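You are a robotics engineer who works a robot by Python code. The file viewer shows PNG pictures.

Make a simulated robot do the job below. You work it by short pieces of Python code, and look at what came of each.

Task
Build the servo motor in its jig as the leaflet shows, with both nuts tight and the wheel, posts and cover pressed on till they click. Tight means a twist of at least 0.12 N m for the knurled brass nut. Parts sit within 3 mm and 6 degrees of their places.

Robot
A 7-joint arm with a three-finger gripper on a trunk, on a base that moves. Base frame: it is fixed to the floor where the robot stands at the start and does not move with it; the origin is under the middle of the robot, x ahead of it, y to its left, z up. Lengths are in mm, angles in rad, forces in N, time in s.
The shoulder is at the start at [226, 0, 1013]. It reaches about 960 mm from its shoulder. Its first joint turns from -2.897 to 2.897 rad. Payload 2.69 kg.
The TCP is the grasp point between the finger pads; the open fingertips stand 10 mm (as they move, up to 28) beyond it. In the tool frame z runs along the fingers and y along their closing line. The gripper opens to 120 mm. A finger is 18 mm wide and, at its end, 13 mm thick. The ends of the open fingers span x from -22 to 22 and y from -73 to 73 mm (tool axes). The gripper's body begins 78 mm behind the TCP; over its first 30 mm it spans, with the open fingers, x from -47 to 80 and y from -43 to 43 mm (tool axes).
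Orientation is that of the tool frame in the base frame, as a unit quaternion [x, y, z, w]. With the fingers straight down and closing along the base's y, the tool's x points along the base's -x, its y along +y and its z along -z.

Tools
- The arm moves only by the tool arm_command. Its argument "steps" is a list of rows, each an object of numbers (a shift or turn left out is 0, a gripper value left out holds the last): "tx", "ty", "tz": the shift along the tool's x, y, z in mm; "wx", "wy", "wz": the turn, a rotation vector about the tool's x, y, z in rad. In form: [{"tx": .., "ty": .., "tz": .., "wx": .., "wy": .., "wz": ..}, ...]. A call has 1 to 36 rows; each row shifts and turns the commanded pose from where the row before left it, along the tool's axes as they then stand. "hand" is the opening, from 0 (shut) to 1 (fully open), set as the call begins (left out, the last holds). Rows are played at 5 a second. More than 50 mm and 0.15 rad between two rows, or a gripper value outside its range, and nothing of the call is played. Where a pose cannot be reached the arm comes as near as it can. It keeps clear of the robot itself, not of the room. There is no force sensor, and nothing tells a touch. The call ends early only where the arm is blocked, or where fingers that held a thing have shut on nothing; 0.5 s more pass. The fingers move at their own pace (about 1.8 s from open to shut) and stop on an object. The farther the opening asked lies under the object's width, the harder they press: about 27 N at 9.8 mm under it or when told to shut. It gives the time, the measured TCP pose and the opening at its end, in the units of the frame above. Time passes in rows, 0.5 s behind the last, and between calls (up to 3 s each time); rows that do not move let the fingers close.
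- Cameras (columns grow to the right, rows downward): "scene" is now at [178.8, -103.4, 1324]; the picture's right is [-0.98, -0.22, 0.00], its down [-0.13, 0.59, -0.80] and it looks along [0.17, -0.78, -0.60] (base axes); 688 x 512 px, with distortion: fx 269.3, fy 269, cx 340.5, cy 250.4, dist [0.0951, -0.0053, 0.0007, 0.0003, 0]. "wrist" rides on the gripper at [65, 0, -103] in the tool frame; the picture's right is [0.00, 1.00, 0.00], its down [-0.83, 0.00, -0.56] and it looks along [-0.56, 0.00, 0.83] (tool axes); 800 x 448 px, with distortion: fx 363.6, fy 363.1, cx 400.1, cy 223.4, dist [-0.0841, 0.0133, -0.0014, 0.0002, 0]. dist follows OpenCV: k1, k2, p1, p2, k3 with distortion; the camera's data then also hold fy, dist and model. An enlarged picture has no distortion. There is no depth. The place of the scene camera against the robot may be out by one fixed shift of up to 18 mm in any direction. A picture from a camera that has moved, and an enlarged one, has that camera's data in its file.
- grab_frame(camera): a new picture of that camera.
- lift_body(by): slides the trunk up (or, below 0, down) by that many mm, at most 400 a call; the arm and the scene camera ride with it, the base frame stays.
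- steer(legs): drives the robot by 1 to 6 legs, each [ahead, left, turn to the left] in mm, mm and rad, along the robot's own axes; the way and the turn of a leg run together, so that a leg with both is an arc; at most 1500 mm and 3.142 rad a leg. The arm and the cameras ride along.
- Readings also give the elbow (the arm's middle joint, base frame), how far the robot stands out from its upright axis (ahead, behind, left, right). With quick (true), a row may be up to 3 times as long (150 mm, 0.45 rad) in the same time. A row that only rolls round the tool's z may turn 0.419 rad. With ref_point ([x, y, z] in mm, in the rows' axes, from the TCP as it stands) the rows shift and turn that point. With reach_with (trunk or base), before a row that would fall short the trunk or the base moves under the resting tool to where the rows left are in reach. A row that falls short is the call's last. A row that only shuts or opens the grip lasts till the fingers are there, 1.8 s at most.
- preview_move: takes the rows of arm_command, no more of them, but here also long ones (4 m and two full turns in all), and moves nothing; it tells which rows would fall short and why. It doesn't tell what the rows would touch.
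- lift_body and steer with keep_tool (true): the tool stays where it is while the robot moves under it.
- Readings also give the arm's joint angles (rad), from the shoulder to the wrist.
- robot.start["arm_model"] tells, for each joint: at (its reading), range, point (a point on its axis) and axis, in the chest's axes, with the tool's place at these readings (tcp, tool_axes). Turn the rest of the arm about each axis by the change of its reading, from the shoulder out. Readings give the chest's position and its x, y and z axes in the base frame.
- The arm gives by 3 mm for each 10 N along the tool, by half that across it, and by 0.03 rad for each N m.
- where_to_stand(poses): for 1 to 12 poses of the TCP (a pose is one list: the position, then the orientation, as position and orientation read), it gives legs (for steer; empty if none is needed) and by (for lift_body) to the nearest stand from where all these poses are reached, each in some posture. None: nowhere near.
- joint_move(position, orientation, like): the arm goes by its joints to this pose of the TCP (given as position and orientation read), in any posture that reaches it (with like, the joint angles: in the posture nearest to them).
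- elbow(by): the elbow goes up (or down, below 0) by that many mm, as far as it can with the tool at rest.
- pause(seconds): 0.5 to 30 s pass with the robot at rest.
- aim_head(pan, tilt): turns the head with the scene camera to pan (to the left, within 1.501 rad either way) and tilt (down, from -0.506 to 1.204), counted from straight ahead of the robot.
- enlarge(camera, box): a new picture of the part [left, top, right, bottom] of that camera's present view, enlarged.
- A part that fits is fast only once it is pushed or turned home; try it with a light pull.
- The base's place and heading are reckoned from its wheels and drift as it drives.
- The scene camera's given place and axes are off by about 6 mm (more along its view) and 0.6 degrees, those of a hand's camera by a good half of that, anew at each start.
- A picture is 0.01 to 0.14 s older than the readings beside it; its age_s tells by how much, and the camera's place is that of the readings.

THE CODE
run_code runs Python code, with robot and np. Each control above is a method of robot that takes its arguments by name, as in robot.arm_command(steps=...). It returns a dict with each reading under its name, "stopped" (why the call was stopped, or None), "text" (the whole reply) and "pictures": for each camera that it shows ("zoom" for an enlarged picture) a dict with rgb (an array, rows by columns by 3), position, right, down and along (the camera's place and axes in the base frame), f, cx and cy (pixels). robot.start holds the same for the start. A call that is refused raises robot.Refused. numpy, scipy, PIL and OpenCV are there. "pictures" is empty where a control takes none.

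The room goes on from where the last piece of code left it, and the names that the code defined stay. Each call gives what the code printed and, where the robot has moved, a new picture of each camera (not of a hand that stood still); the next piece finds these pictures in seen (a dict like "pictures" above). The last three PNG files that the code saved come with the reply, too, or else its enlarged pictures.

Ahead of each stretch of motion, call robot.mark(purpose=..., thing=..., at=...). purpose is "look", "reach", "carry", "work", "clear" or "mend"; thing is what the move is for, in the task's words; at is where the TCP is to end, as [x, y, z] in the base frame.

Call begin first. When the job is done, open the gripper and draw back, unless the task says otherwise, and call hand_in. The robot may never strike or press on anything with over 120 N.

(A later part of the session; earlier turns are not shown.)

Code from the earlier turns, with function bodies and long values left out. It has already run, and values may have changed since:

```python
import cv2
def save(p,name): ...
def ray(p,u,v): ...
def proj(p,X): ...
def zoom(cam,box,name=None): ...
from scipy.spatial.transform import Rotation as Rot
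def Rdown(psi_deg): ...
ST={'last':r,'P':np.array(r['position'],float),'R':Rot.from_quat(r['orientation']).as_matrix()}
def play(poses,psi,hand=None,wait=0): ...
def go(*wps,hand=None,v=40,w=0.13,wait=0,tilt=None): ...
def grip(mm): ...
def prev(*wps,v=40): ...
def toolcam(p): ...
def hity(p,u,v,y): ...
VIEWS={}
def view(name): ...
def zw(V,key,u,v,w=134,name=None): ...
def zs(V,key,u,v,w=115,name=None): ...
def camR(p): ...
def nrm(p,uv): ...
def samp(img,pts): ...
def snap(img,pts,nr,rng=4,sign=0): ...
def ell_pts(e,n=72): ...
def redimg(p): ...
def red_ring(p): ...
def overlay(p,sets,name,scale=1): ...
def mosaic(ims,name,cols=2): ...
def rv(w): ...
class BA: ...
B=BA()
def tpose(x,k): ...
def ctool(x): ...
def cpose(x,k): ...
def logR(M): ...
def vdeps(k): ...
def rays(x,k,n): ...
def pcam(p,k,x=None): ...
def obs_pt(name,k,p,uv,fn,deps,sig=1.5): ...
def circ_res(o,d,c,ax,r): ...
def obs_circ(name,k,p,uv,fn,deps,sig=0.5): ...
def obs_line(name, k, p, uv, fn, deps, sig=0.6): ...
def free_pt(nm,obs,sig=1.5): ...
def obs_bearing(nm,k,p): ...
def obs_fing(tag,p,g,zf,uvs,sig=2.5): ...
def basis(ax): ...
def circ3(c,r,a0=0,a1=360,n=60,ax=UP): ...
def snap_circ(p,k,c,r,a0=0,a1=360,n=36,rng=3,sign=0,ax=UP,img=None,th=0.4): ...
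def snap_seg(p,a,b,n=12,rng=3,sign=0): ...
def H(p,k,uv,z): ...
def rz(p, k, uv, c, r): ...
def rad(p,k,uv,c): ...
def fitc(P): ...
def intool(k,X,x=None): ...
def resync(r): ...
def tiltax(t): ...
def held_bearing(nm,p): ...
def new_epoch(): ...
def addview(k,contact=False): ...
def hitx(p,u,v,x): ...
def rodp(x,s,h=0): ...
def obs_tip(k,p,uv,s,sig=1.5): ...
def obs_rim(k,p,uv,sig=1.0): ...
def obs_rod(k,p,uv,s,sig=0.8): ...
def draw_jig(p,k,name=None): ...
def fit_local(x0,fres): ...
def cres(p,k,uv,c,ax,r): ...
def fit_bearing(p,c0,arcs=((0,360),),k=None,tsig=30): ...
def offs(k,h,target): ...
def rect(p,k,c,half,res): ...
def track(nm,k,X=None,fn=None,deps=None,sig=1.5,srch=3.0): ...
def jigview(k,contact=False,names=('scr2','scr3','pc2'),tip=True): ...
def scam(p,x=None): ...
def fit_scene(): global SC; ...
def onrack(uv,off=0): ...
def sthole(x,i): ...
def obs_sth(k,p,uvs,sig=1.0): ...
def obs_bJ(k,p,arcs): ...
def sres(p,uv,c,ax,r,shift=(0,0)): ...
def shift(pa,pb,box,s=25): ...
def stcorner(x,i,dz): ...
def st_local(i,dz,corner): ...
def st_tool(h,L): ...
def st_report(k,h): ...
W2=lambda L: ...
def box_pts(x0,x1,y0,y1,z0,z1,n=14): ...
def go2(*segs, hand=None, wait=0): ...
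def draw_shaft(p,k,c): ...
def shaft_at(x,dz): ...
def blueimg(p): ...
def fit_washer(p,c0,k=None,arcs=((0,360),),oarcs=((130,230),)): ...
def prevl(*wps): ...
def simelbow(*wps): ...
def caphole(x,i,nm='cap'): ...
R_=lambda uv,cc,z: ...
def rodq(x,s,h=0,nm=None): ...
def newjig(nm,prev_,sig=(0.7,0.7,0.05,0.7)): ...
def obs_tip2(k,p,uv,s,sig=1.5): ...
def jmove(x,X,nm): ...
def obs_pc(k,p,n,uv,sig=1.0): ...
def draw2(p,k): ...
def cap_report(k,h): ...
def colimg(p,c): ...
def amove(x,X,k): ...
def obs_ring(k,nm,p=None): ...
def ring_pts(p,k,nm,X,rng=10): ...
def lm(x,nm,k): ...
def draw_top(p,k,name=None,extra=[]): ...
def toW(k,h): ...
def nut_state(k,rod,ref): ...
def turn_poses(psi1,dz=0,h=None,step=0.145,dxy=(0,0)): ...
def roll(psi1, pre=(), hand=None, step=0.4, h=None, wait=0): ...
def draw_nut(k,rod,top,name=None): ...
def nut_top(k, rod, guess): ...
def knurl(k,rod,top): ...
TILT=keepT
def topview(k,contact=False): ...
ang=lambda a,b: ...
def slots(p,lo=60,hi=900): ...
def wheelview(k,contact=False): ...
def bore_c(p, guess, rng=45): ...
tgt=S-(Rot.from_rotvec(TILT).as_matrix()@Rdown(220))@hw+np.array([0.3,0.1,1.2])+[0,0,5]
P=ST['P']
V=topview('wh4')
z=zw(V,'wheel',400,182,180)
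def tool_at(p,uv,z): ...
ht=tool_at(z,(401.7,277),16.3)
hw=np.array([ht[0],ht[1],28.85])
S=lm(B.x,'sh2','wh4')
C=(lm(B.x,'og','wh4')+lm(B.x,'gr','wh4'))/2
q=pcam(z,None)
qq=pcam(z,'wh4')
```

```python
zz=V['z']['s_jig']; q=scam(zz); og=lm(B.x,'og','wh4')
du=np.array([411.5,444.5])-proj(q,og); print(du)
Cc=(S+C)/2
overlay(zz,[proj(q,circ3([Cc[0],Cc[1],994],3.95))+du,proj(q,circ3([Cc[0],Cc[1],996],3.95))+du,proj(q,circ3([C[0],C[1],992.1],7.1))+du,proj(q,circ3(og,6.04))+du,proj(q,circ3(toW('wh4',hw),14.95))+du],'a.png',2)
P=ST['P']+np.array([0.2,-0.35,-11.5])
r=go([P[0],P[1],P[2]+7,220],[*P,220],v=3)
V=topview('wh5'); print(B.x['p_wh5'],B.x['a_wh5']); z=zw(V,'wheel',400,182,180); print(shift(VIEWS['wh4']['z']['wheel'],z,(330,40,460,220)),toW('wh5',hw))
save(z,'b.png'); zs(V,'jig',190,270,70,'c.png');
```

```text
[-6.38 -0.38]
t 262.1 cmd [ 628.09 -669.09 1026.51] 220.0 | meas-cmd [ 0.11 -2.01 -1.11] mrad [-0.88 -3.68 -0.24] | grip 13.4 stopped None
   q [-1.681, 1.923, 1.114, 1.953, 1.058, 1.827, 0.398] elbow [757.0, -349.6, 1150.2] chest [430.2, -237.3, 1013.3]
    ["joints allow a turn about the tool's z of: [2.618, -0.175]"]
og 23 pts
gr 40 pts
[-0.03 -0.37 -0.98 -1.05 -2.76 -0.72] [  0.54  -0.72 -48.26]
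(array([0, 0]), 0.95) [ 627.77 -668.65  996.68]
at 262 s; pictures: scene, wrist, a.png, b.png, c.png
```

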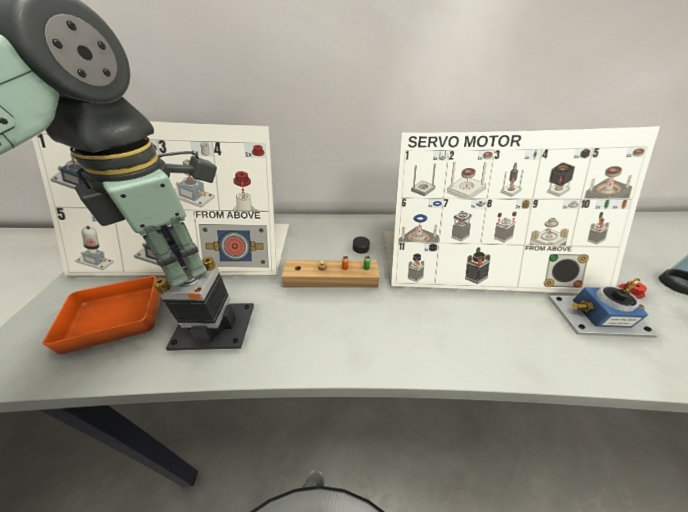

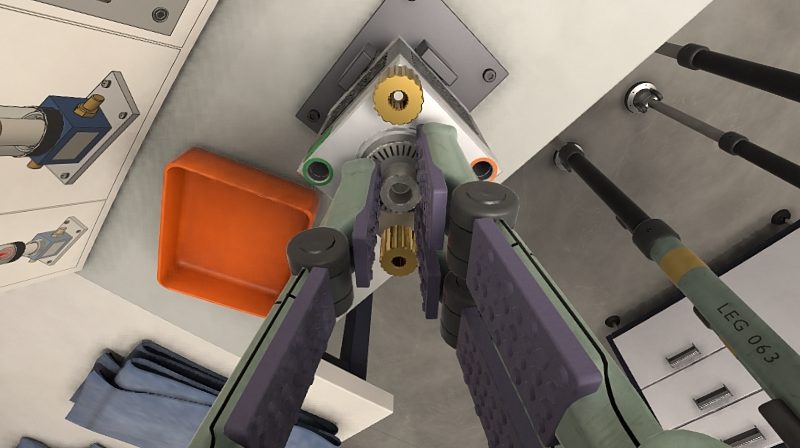

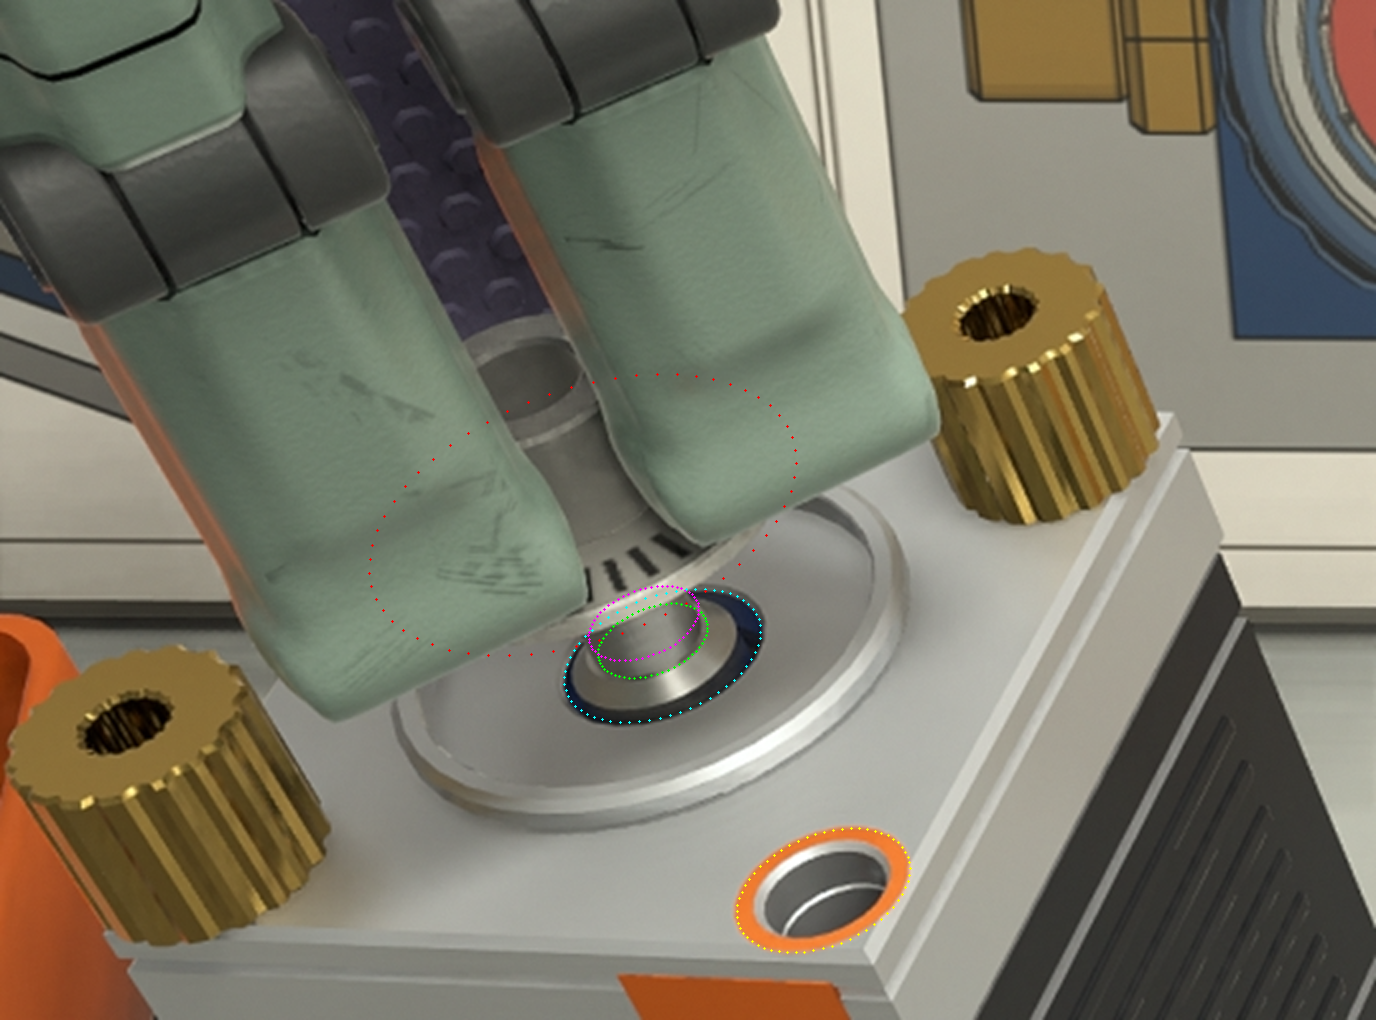

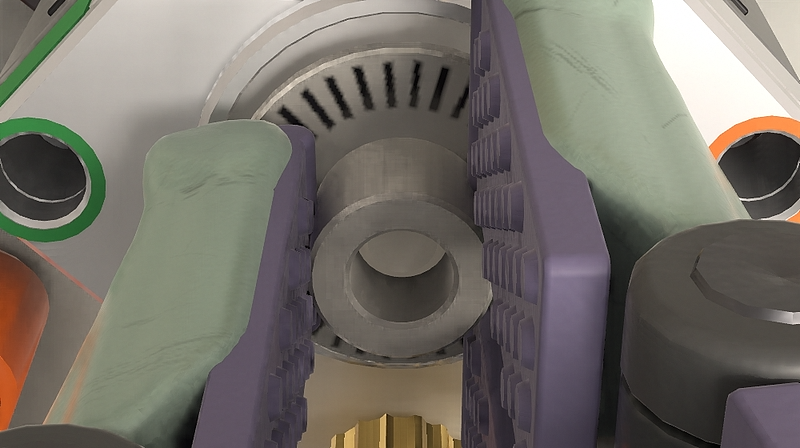

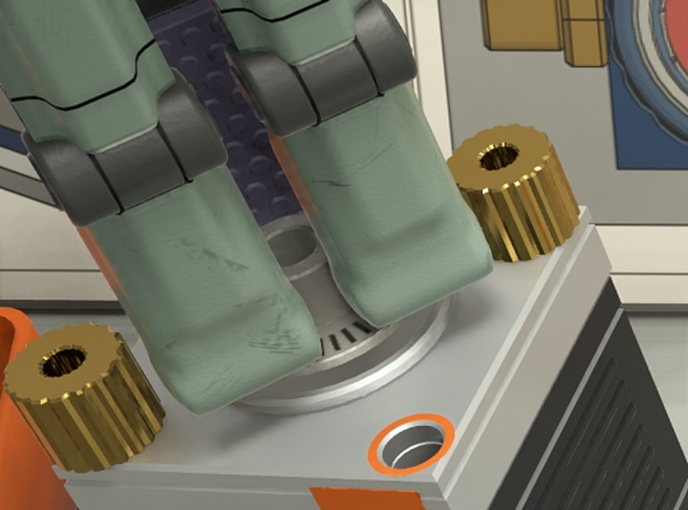

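```python
P=ST['P']+np.array([0,0,-10.2])
robot.mark(purpose="work", thing="wheel", at=[float(v) for v in P])
r=go([*P,220],v=1.6,hand=3/120,wait=1)
V=topview('wh6',True); print(B.x['p_wh6'],B.x['a_wh6']); z=zw(V,'wheel',400,182,180); print(shift(VIEWS['wh5']['z']['wheel'],z,(330,40,460,220)),toW('wh6',hw))
save(z,'b.png'); zs(V,'jig',190,270,70,'c.png');
```

```text
t 264.3 cmd [ 628.09 -669.09 1016.31] 220.0 | meas-cmd [-1.69 -0.41  5.69] mrad [-4.64 -5.05 -0.24] | grip 12.7 stopped None
   q [-1.682, 1.918, 1.117, 1.963, 1.065, 1.819, 0.393] elbow [761.1, -350.6, 1149.2] chest [429.0, -236.1, 1012.5]
    ["joints allow a turn about the tool's z of: [2.618, -0.175]"]
og 20 pts
gr 40 pts
[-0.9   0.37  6.1  -5.78 -4.78  0.84] [  0.2   -0.68 -47.65]
(array([2, 0]), 0.95) [ 626.95 -668.04  993.56]
at 264 s; pictures: scene, wrist, b.png, c.png
```

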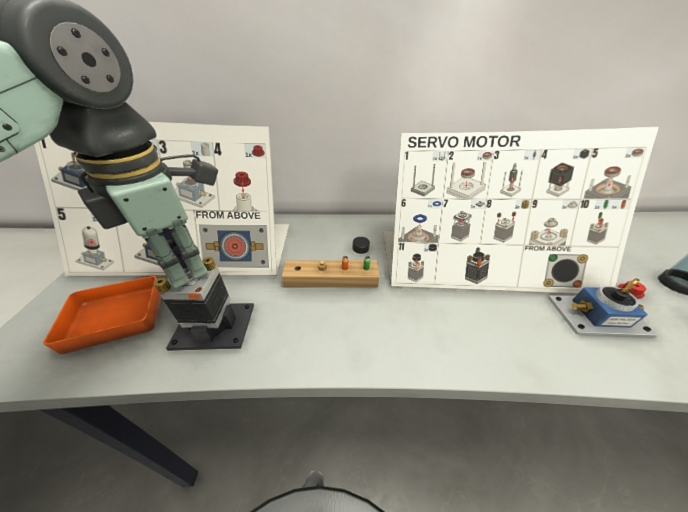

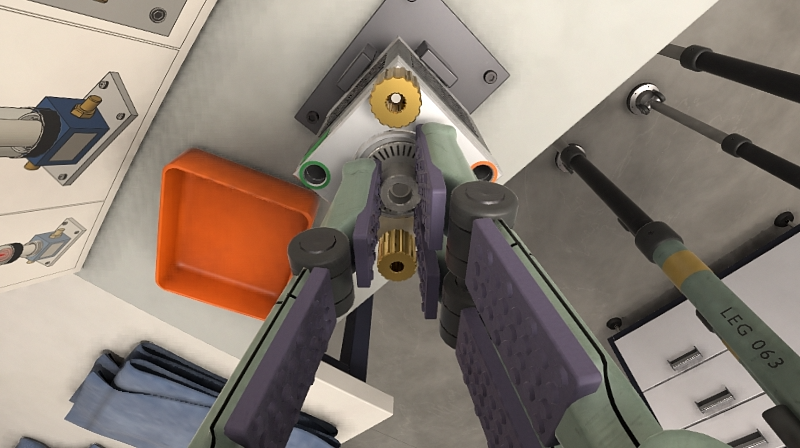

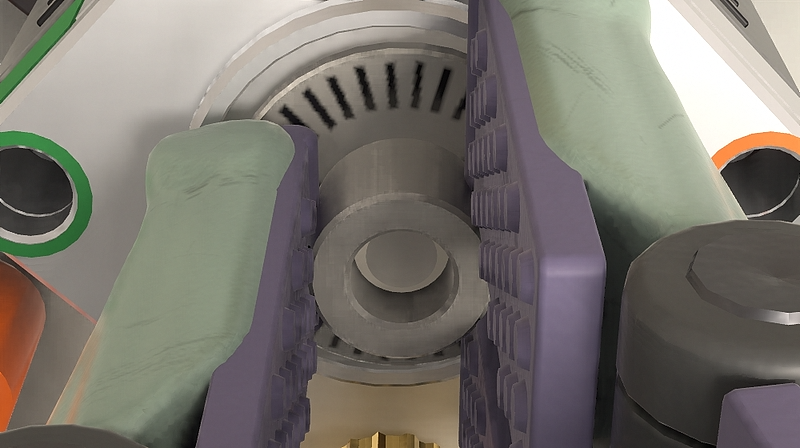

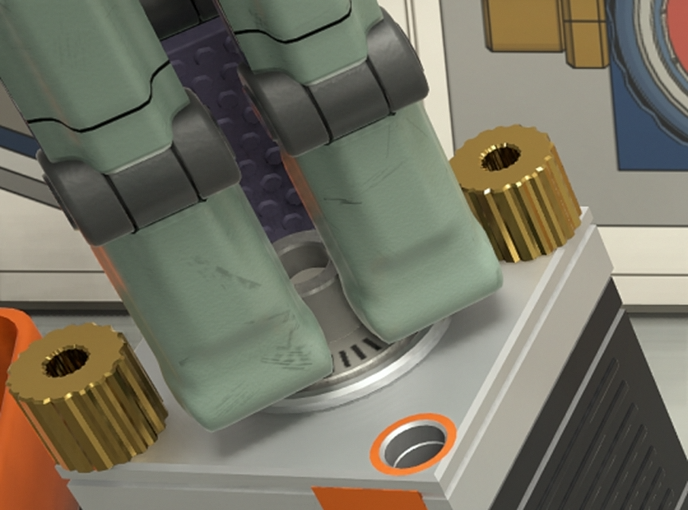

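```python
P=ST['P']+np.array([0,0,9.3])
robot.mark(purpose="work", thing="wheel", at=[float(v) for v in P])
r=go([*P,220],v=3)
V=topview('wh7',True); print(B.x['p_wh7'],B.x['a_wh7']); z=zw(V,'wheel',400,182,180); print(shift(VIEWS['wh6']['z']['wheel'],z,(330,40,460,220)),toW('wh7',hw))
zj=zs(V,'jig',190,270,70); print('cap shift',shift(VIEWS['wh6']['z']['s_jig'],zj,(360,405,470,485)),shift(VIEWS['wh5']['z']['s_jig'],zj,(360,405,470,485)))
cr=lambda p:cv2.resize(p['rgb'][120:380,280:540],None,fx=2,fy=2,interpolation=cv2.INTER_CUBIC)
mosaic([cr(VIEWS[k]['z']['wheel']) for k in ('wh5','wh6','wh7')],'a.png',3); save(zj,'b.png')
```

```text
t 265.7 cmd [ 628.09 -669.09 1025.61] 220.0 | meas-cmd [-0.29  0.09 -0.51] mrad [-2.76 -4.37  2.32] | grip 12.7 stopped None
   q [-1.681, 1.923, 1.11, 1.953, 1.058, 1.829, 0.396] elbow [758.3, -351.0, 1151.3] chest [429.6, -237.0, 1013.2]
    ["joints allow a turn about the tool's z of: [2.618, -0.175]"]
og 24 pts
gr 40 pts
[-0.25  0.37  0.32 -3.04 -3.87  0.87] [  0.38  -0.53 -46.14]
(array([0, 0]), 0.97) [ 627.58 -667.97  997.08]
cap shift (array([-2,  0]), 0.99) (array([0, 0]), 1.0)
at 266 s; pictures: scene, wrist, a.png, b.png
```

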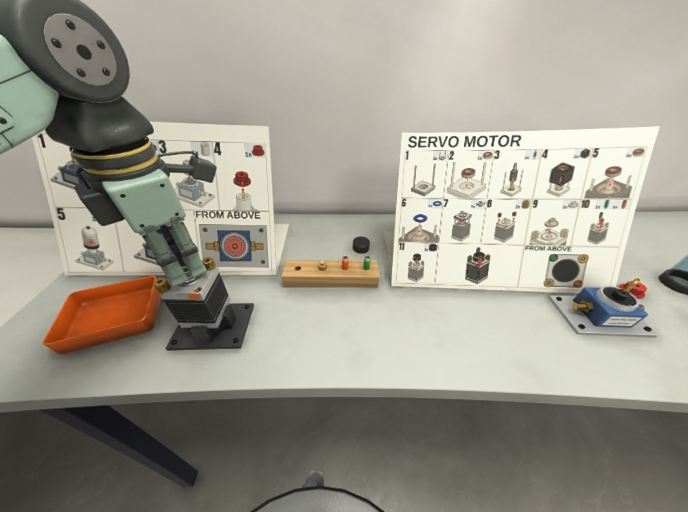

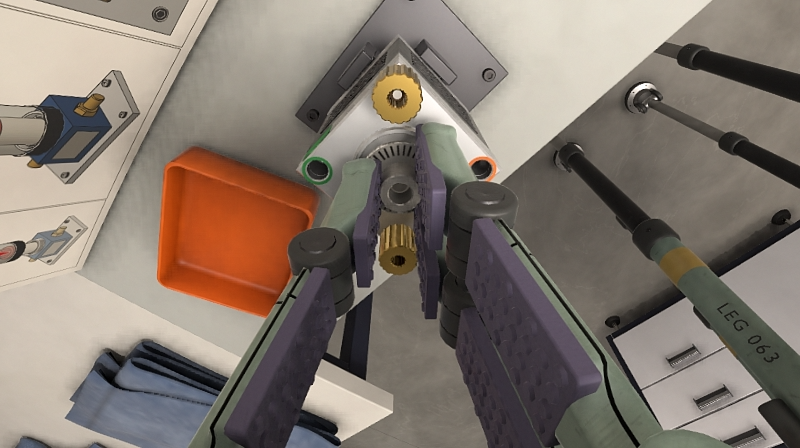

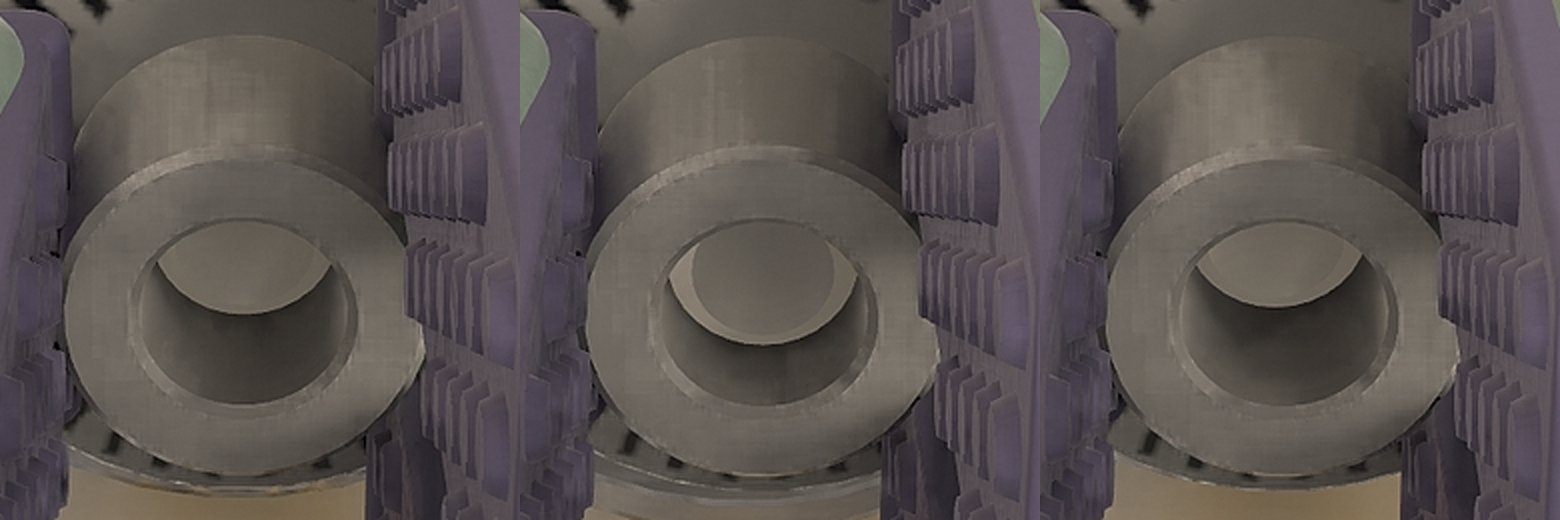

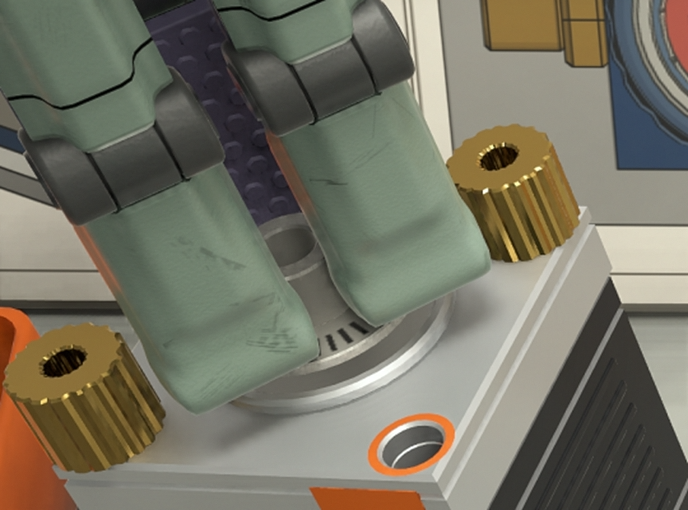

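```python
for k in ('wh5','wh6','wh7'):
    zz=VIEWS[k]['z']['wheel']; 
    print(k,'og,gr in tool',intool(k,lm(B.x,'og',k)),intool(k,lm(B.x,'gr',k)),'tip',intool(k,lm(B.x,'sh2',k)))
zz=VIEWS['wh6']['z']['wheel']; o,d=ray(pcam(zz,None),280+(763-520)/2,120+268/2); t=(-0.4-o[0])/d[0]; print('shaft top in tool',o+t*d, 'hub top',tool_at(zz,(280+(764-520)/2,120+315/2),16.3))
k='wh6'; C=(lm(B.x,'og',k)+lm(B.x,'gr',k))/2; qq=pcam(zz,k)
overlay(zz,[proj(qq,circ3(C,18.3)),proj(qq,circ3(C+[0,0,3.1],16.3)),proj(qq,circ3(C,16.3)),proj(qq,circ3(lm(B.x,'sh2',k),2.9))],'a.png',2)
zj=VIEWS['wh6']['z']['s_jig']; save(cv2.resize(zj['rgb'][220:470,150:550],None,fx=4,fy=4,interpolation=cv2.INTER_CUBIC),'b.png')
z1=zoom('scene',[397,248,437,286]); z2=zoom('scene',[526,208,572,248]); mosaic([z1,z2],'c.png')
```

```text
wh5 og,gr in tool [ 0.06 33.   33.38] [ -0.05 -31.4   33.45] tip [-0.34  1.16 22.61]
wh6 og,gr in tool [ 0.03 32.27 30.12] [ -0.02 -32.13  30.5 ] tip [-0.32  0.38 19.5 ]
wh7 og,gr in tool [ 0.36 32.63 33.72] [  0.22 -31.77  33.93] tip [-0.04  0.76 23.02]
shaft top in tool [-0.4   0.86 20.32] hub top [-0.38  0.88 16.3 ]
at 266 s; pictures: a.png, b.png, c.png
```

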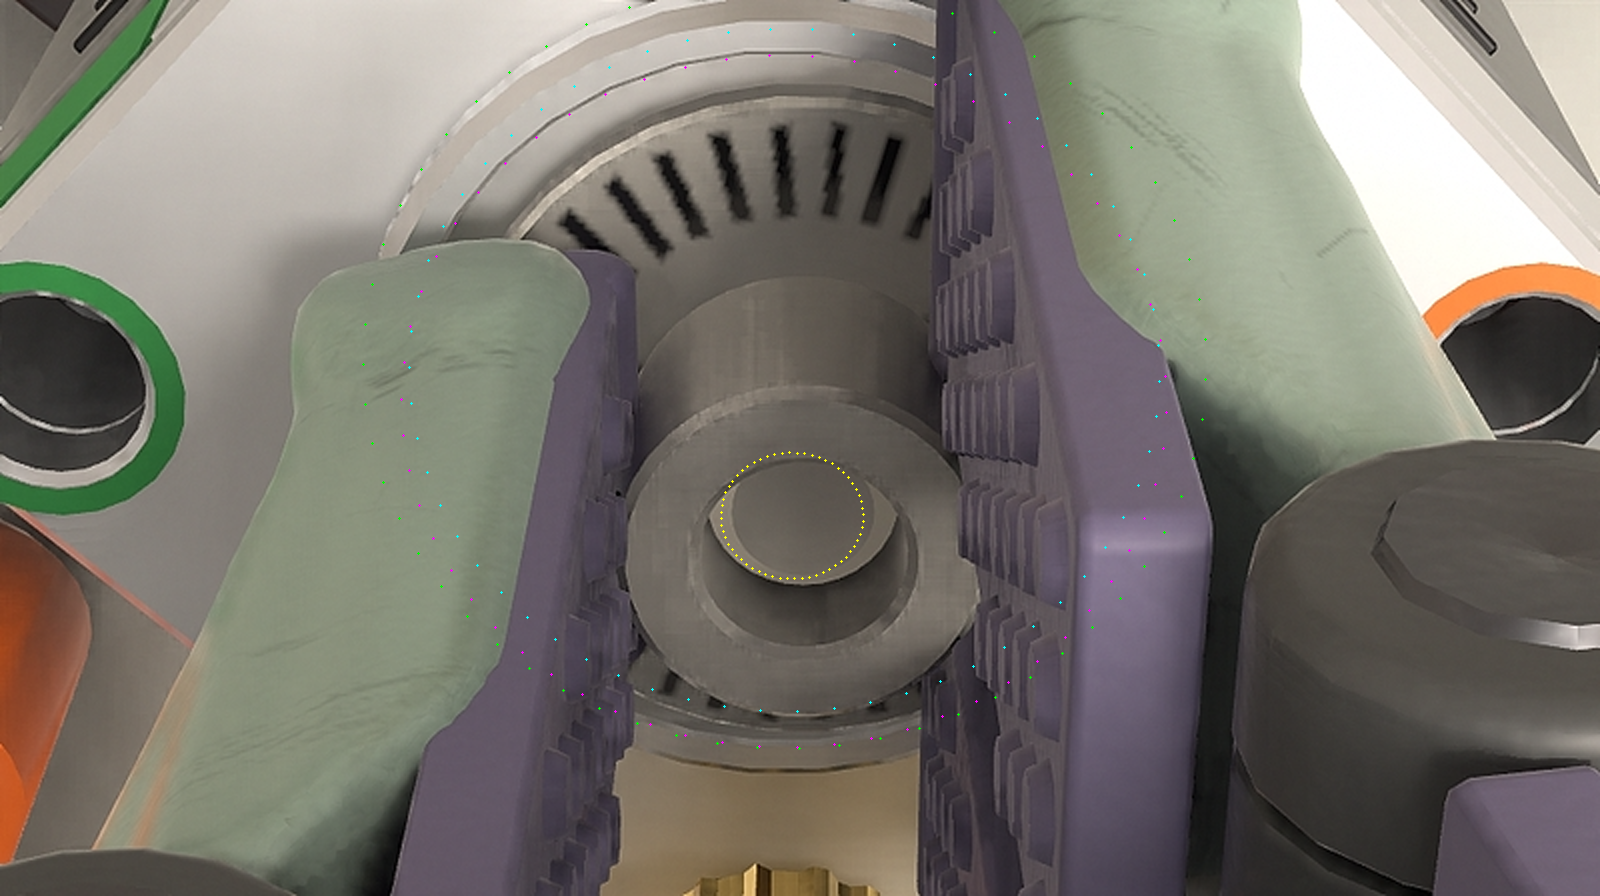

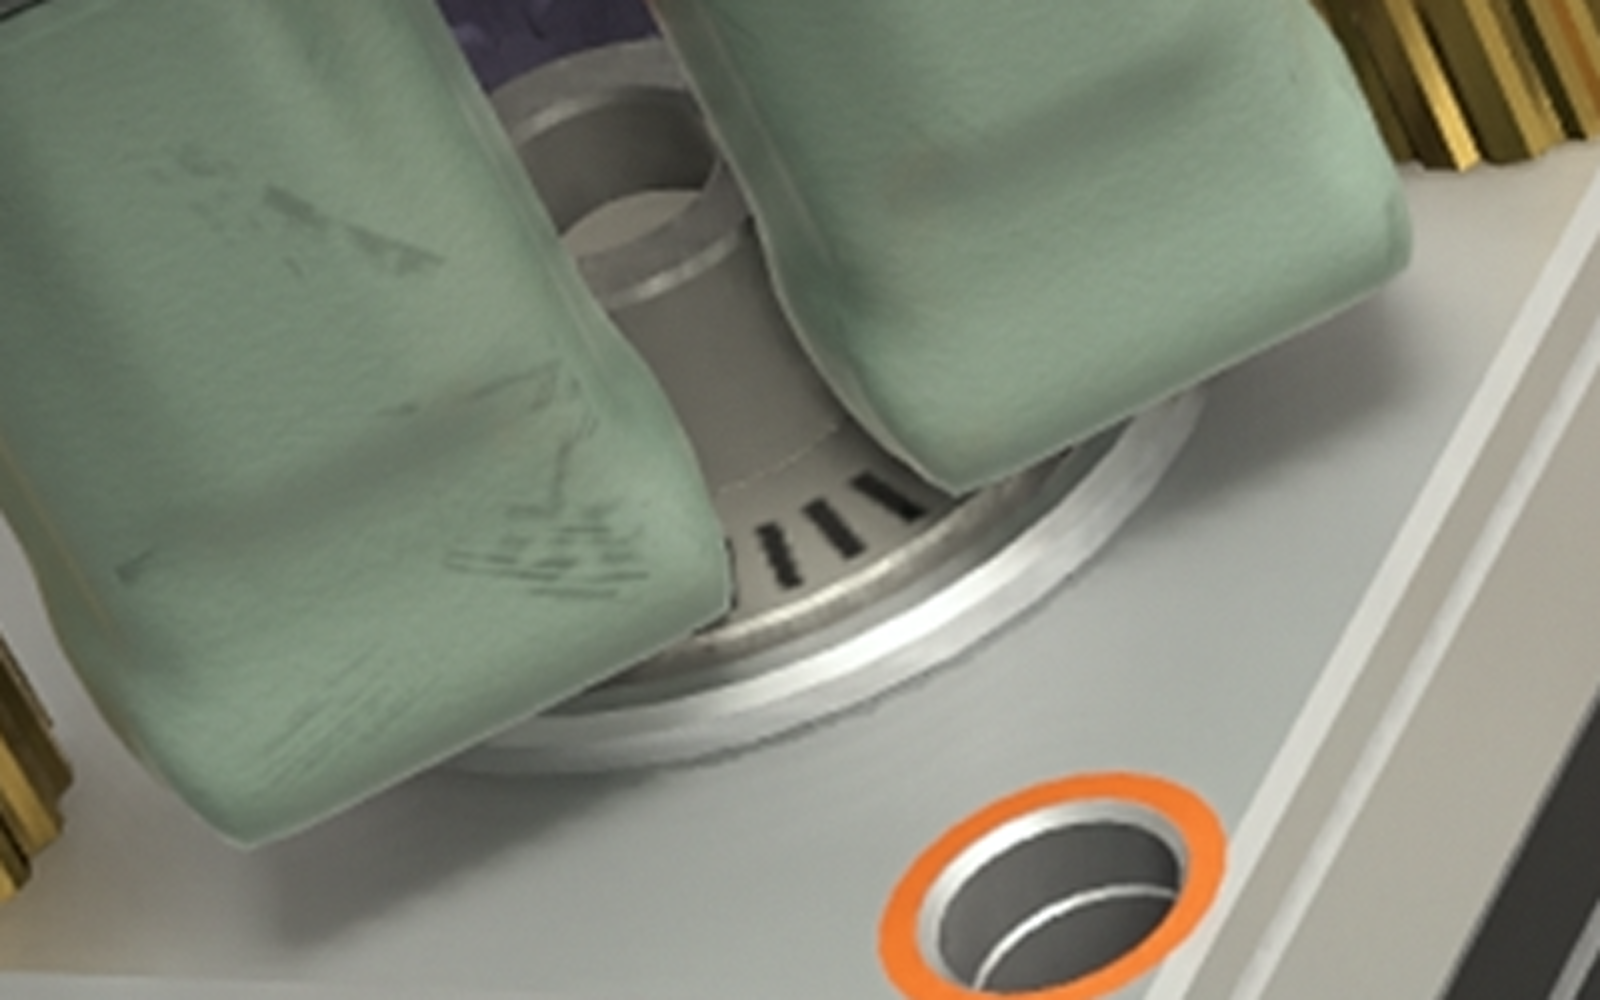

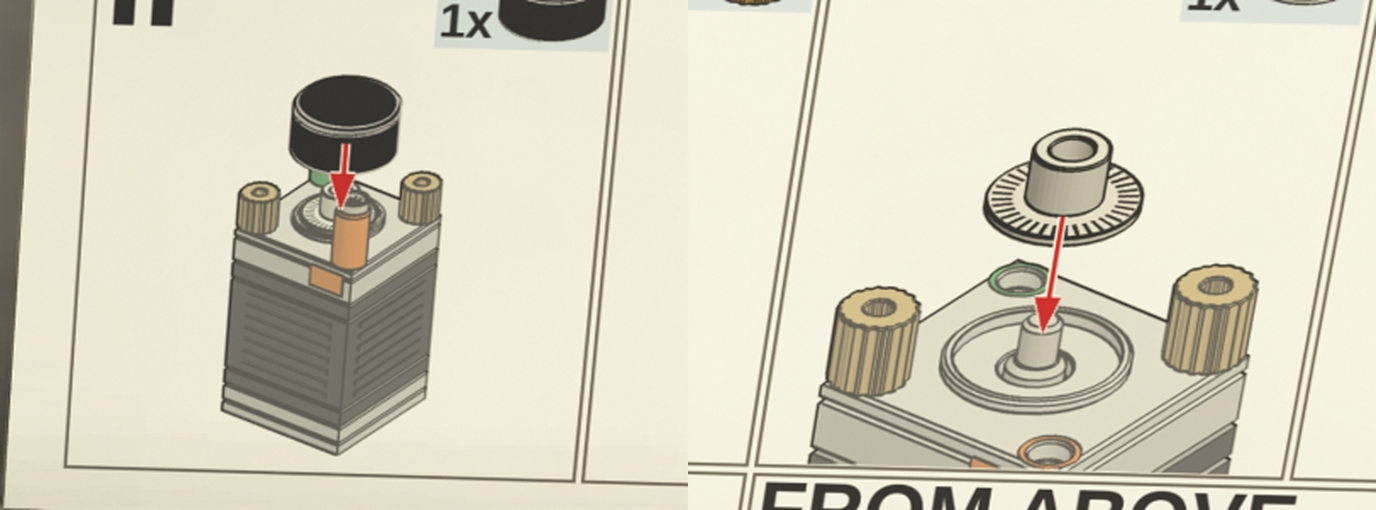

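```python
print({k:B.x['p_'+k][2].round(2) for k in ('r1','r2','r5','r6','s1','s2','s3','s4','s5','s6','b5','b6','c4','c5') if 'p_'+k in B.x})
P=ST['P'].copy()
robot.mark(purpose="mend", thing="wheel", at=[float(P[0]),float(P[1]),1025.0])
r=go([P[0],P[1],1035.5,220],v=4)
V=topview('wh8'); print(B.x['p_wh8'],B.x['a_wh8']); z=zw(V,'wheel',400,182,180); print(shift(VIEWS['wh7']['z']['wheel'],z,(330,40,460,220)),toW('wh8',hw),offs('wh8',hw,lm(B.x,'sh2','wh8')))
zj=zs(V,'jig',190,270,70,'a.png')
```

```text
{'r1': np.float64(-0.71), 'r2': np.float64(-1.29), 'r5': np.float64(-1.77), 'r6': np.float64(-1.6), 's1': np.float64(-2.24), 's2': np.float64(-1.08), 's3': np.float64(-1.31), 's4': np.float64(-1.94), 's5': np.float64(-1.73), 's6': np.float64(-1.38), 'b5': np.float64(-1.38), 'c4': np.float64(-1.44), 'c5': np.float64(-0.73)}
t 266.8 cmd [ 628.09 -669.09 1035.5 ] 220.0 | meas-cmd [-0.29 -0.41 -0.3 ] mrad [-2.25  0.07 -2.12] | grip 12.7 stopped None
   q [-1.677, 1.936, 1.098, 1.934, 1.045, 1.843, 0.401] elbow [755.6, -348.6, 1155.1] chest [429.7, -237.1, 1013.1]
    ["joints allow a turn about the tool's z of: [2.618, 0.0]"]
og 29 pts
gr 40 pts
[-0.19  0.42 -0.22 -1.67 -1.5  -1.61] [  0.33  -0.41 -49.51]
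(array([0, 0]), 0.96) [ 627.57 -667.88 1006.43] [-0.21 -0.2  -3.52]
at 267 s; pictures: scene, wrist, a.png
```

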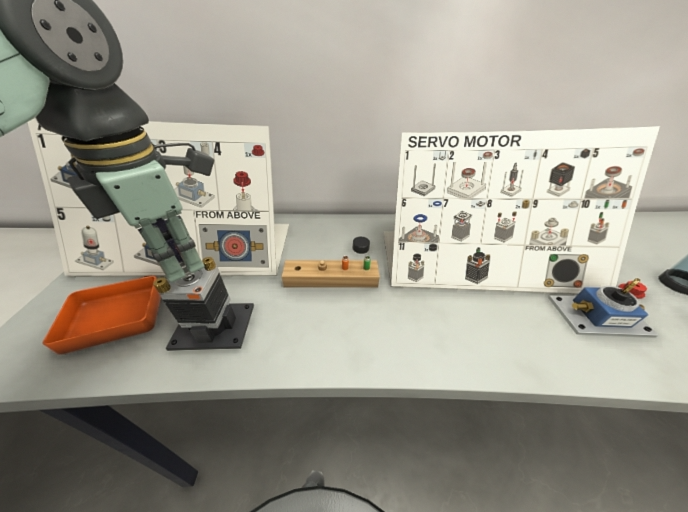

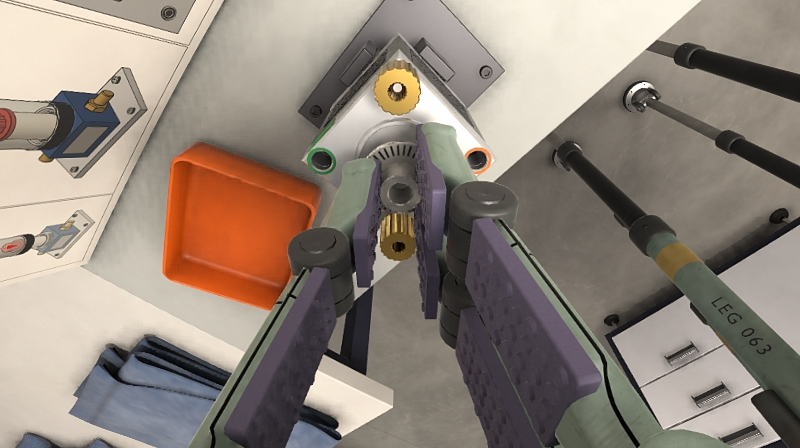

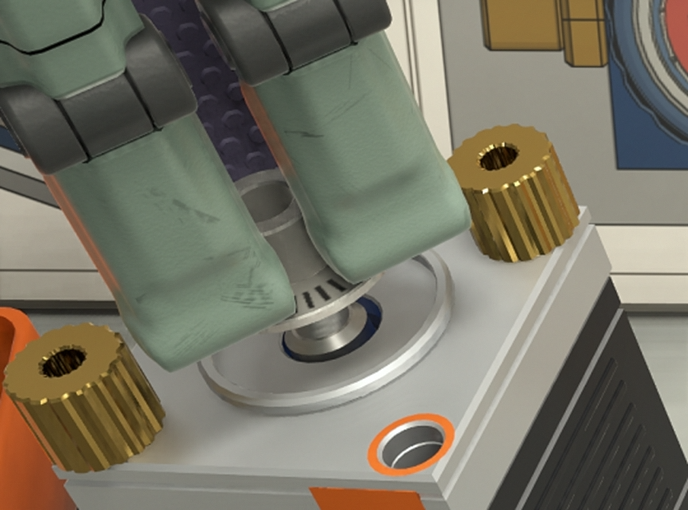

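```python
P=ST['P']+np.array([-0.25,0,0])
r=go([P[0],P[1],1025.0,220],v=3)
def shaft_edge(p):
    g=cv2.cvtColor(p['rgb'],cv2.COLOR_RGB2GRAY).astype(float)[:,395:409].mean(1); d=np.gradient(g); i=240+np.argmin(d[240:315]); a,b,c=d[i-1:i+2]; return i+0.5*(a-c)/(a-2*b+c)
def whv(k,contact=True):
    V=topview(k,contact); z=zw(V,'wheel',400,182,180); zj=zs(V,'jig',190,270,70)
    print(k,'p',B.x['p_'+k],'a',B.x['a_'+k],'wheel px',shift(VIEWS['wh6']['z']['wheel'],z,(330,40,460,130)),'cap px',shift(VIEWS['wh5']['z']['s_jig'],zj,(360,405,470,485)),'TCP z',tpose(B.x,k)[0][2].round(2),'shaft edge',round(shaft_edge(z),1)); return V,z,zj
print([round(shaft_edge(VIEWS[k]['z']['wheel']),1) for k in ('wh5','wh6','wh7')])
whv('wh9')
r=grip(17)
V,z,zj=whv('wh10',False)
mosaic([cr(VIEWS[k]['z']['wheel']) for k in ('wh6','wh9','wh10')],'a.png',3); mosaic([z,zj],'b.png')
```

```text
t 268.3 cmd [ 627.84 -669.09 1025.  ] 220.0 | meas-cmd [-0.24 -0.41 -0.3 ] mrad [ 1.   -3.   -0.25] | grip 12.7 stopped None
   q [-1.681, 1.92, 1.114, 1.955, 1.059, 1.827, 0.396] elbow [759.8, -347.5, 1151.1] chest [429.7, -237.1, 1013.1]
    ["joints allow a turn about the tool's z of: [2.618, -0.175]"]
[np.float64(276.3), np.float64(291.7), np.float64(272.8)]
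og 22 pts
gr 40 pts
wh9 p [-0.14  0.14 -0.59 -0.82 -3.61 -0.81] a [  0.18  -0.53 -48.47] wheel px (array([0, 0]), 0.98) cap px (array([0, 0]), 1.0) TCP z 1024.41 shaft edge 282.3
t 268.8 cmd [ 627.84 -669.09 1025.  ] 220.0 | meas-cmd [-0.24 -0.41 -0.5 ] mrad [ 1.   -3.   -0.25] | grip 16.8 stopped None
   q [-1.681, 1.92, 1.114, 1.955, 1.061, 1.827, 0.396] elbow [759.8, -347.5, 1151.1] chest [429.7, -237.1, 1013.1]
    ["joints allow a turn about the tool's z of: [2.618, -0.175]"]
og 18 pts
gr 40 pts
wh10 p [-0.1   0.14 -0.92 -0.46 -3.09 -0.89] a [  0.17  -0.51 -48.74] wheel px (array([ 1, -3]), 0.94) cap px (array([0, 0]), 1.0) TCP z 1024.08 shaft edge 284.1
at 269 s; pictures: scene, wrist, a.png, b.png
```

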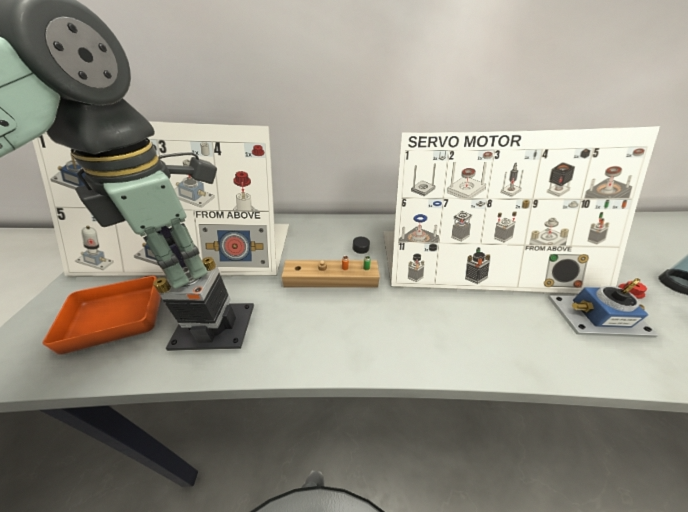

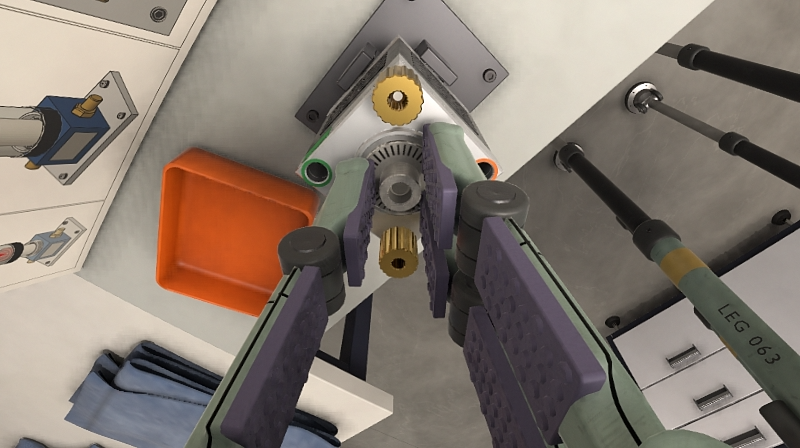

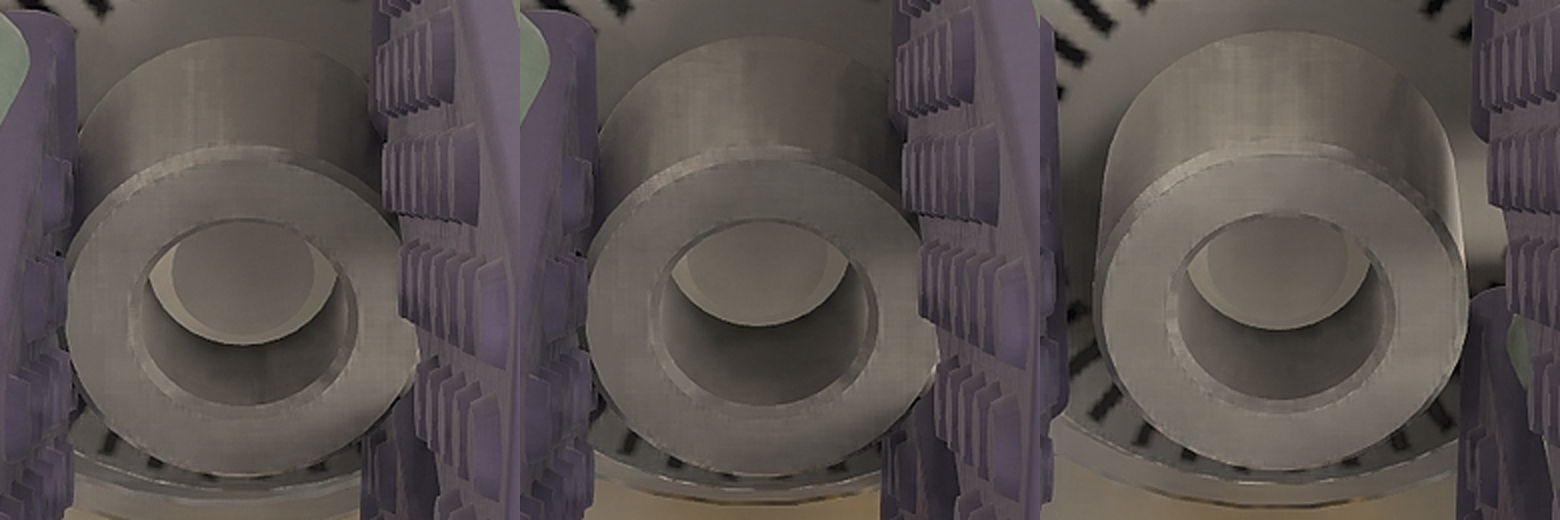

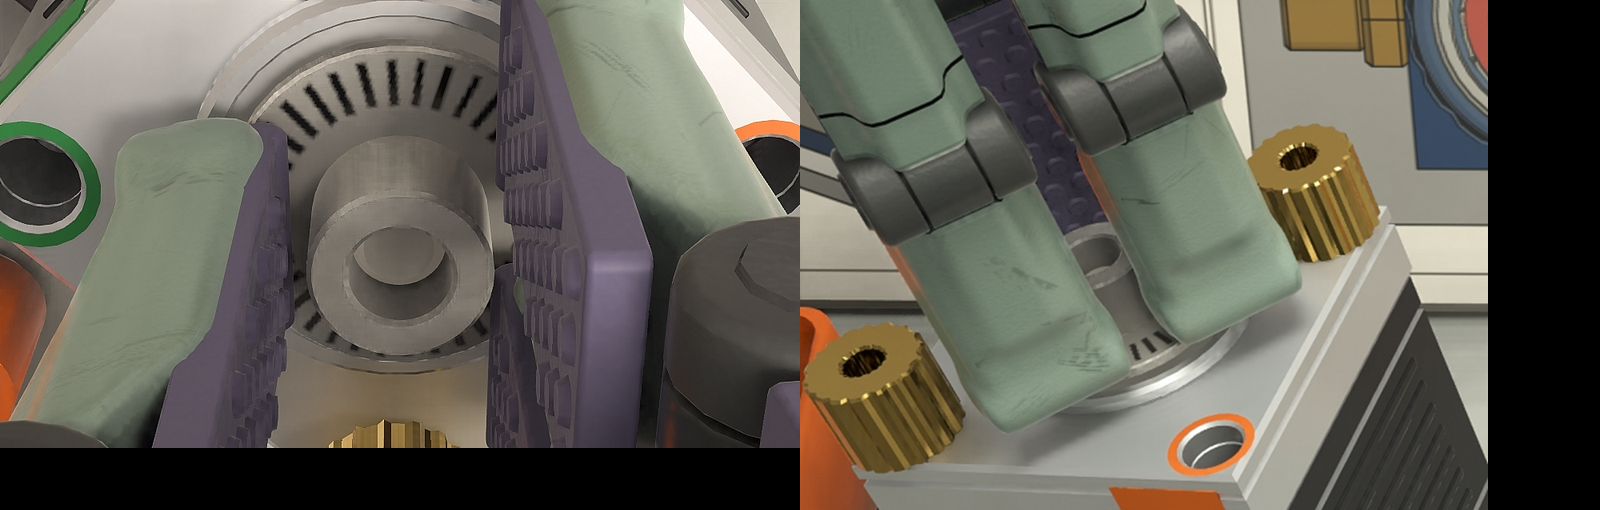

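```python
P=ST['P'].copy()
r=go([P[0],P[1],1026.6,220],v=3)
r=grip(3)
V,z,zj=whv('wh11')
robot.mark(purpose="work", thing="wheel", at=[float(P[0]),float(P[1]),1016])
r=go([P[0],P[1],1020.5,220],v=1.6)
V,z,zj=whv('wh12')
mosaic([cr(VIEWS[k]['z']['wheel']) for k in ('wh6','wh11','wh12')],'a.png',3); mosaic([z,zj],'b.png')
```

```text
t 269.4 cmd [ 627.84 -669.09 1026.6 ] 220.0 | meas-cmd [-0.04  0.09 -1.  ] mrad [ 1.   -3.   -0.25] | grip 16.8 stopped None
   q [-1.681, 1.922, 1.11, 1.953, 1.058, 1.829, 0.394] elbow [757.1, -348.5, 1152.6] chest [429.7, -237.1, 1013.1]
    ["joints allow a turn about the tool's z of: [2.618, -0.175]"]
t 270.2 cmd [ 627.84 -669.09 1026.6 ] 220.0 | meas-cmd [ 0.06  0.19 -1.  ] mrad [-0.88 -3.68 -0.24] | grip 12.5 stopped None
   q [-1.681, 1.922, 1.11, 1.953, 1.058, 1.829, 0.396] elbow [757.1, -348.5, 1152.6] chest [429.7, -237.1, 1013.1]
    ["joints allow a turn about the tool's z of: [2.618, -0.175]"]
og 23 pts
gr 40 pts
wh11 p [-0.18  0.17 -1.1  -1.6  -3.25  0.26] a [  0.29  -0.58 -47.52] wheel px (array([-10, -10]), 0.9) cap px (array([0, 0]), 1.0) TCP z 1025.5 shaft edge 274.4
t 271.3 cmd [ 627.84 -669.09 1020.5 ] 220.0 | meas-cmd [-0.74 -0.01  3.6 ] mrad [-7.2  -3.86 -0.24] | grip 12.5 stopped None
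   q [-1.681, 1.92, 1.114, 1.958, 1.063, 1.824, 0.394] elbow [758.8, -349.6, 1152.1] chest [429.6, -236.5, 1013.4]
    ["joints allow a turn about the tool's z of: [2.618, -0.175]"]
og 22 pts
gr 40 pts
wh12 p [-0.22  0.21  3.72 -5.26 -4.13  0.28] a [  0.23  -0.67 -47.59] wheel px (array([-10,  -9]), 0.9) cap px (array([2, 0]), 1.0) TCP z 1024.22 shaft edge 279.1
at 271 s; pictures: scene, wrist, a.png, b.png
```

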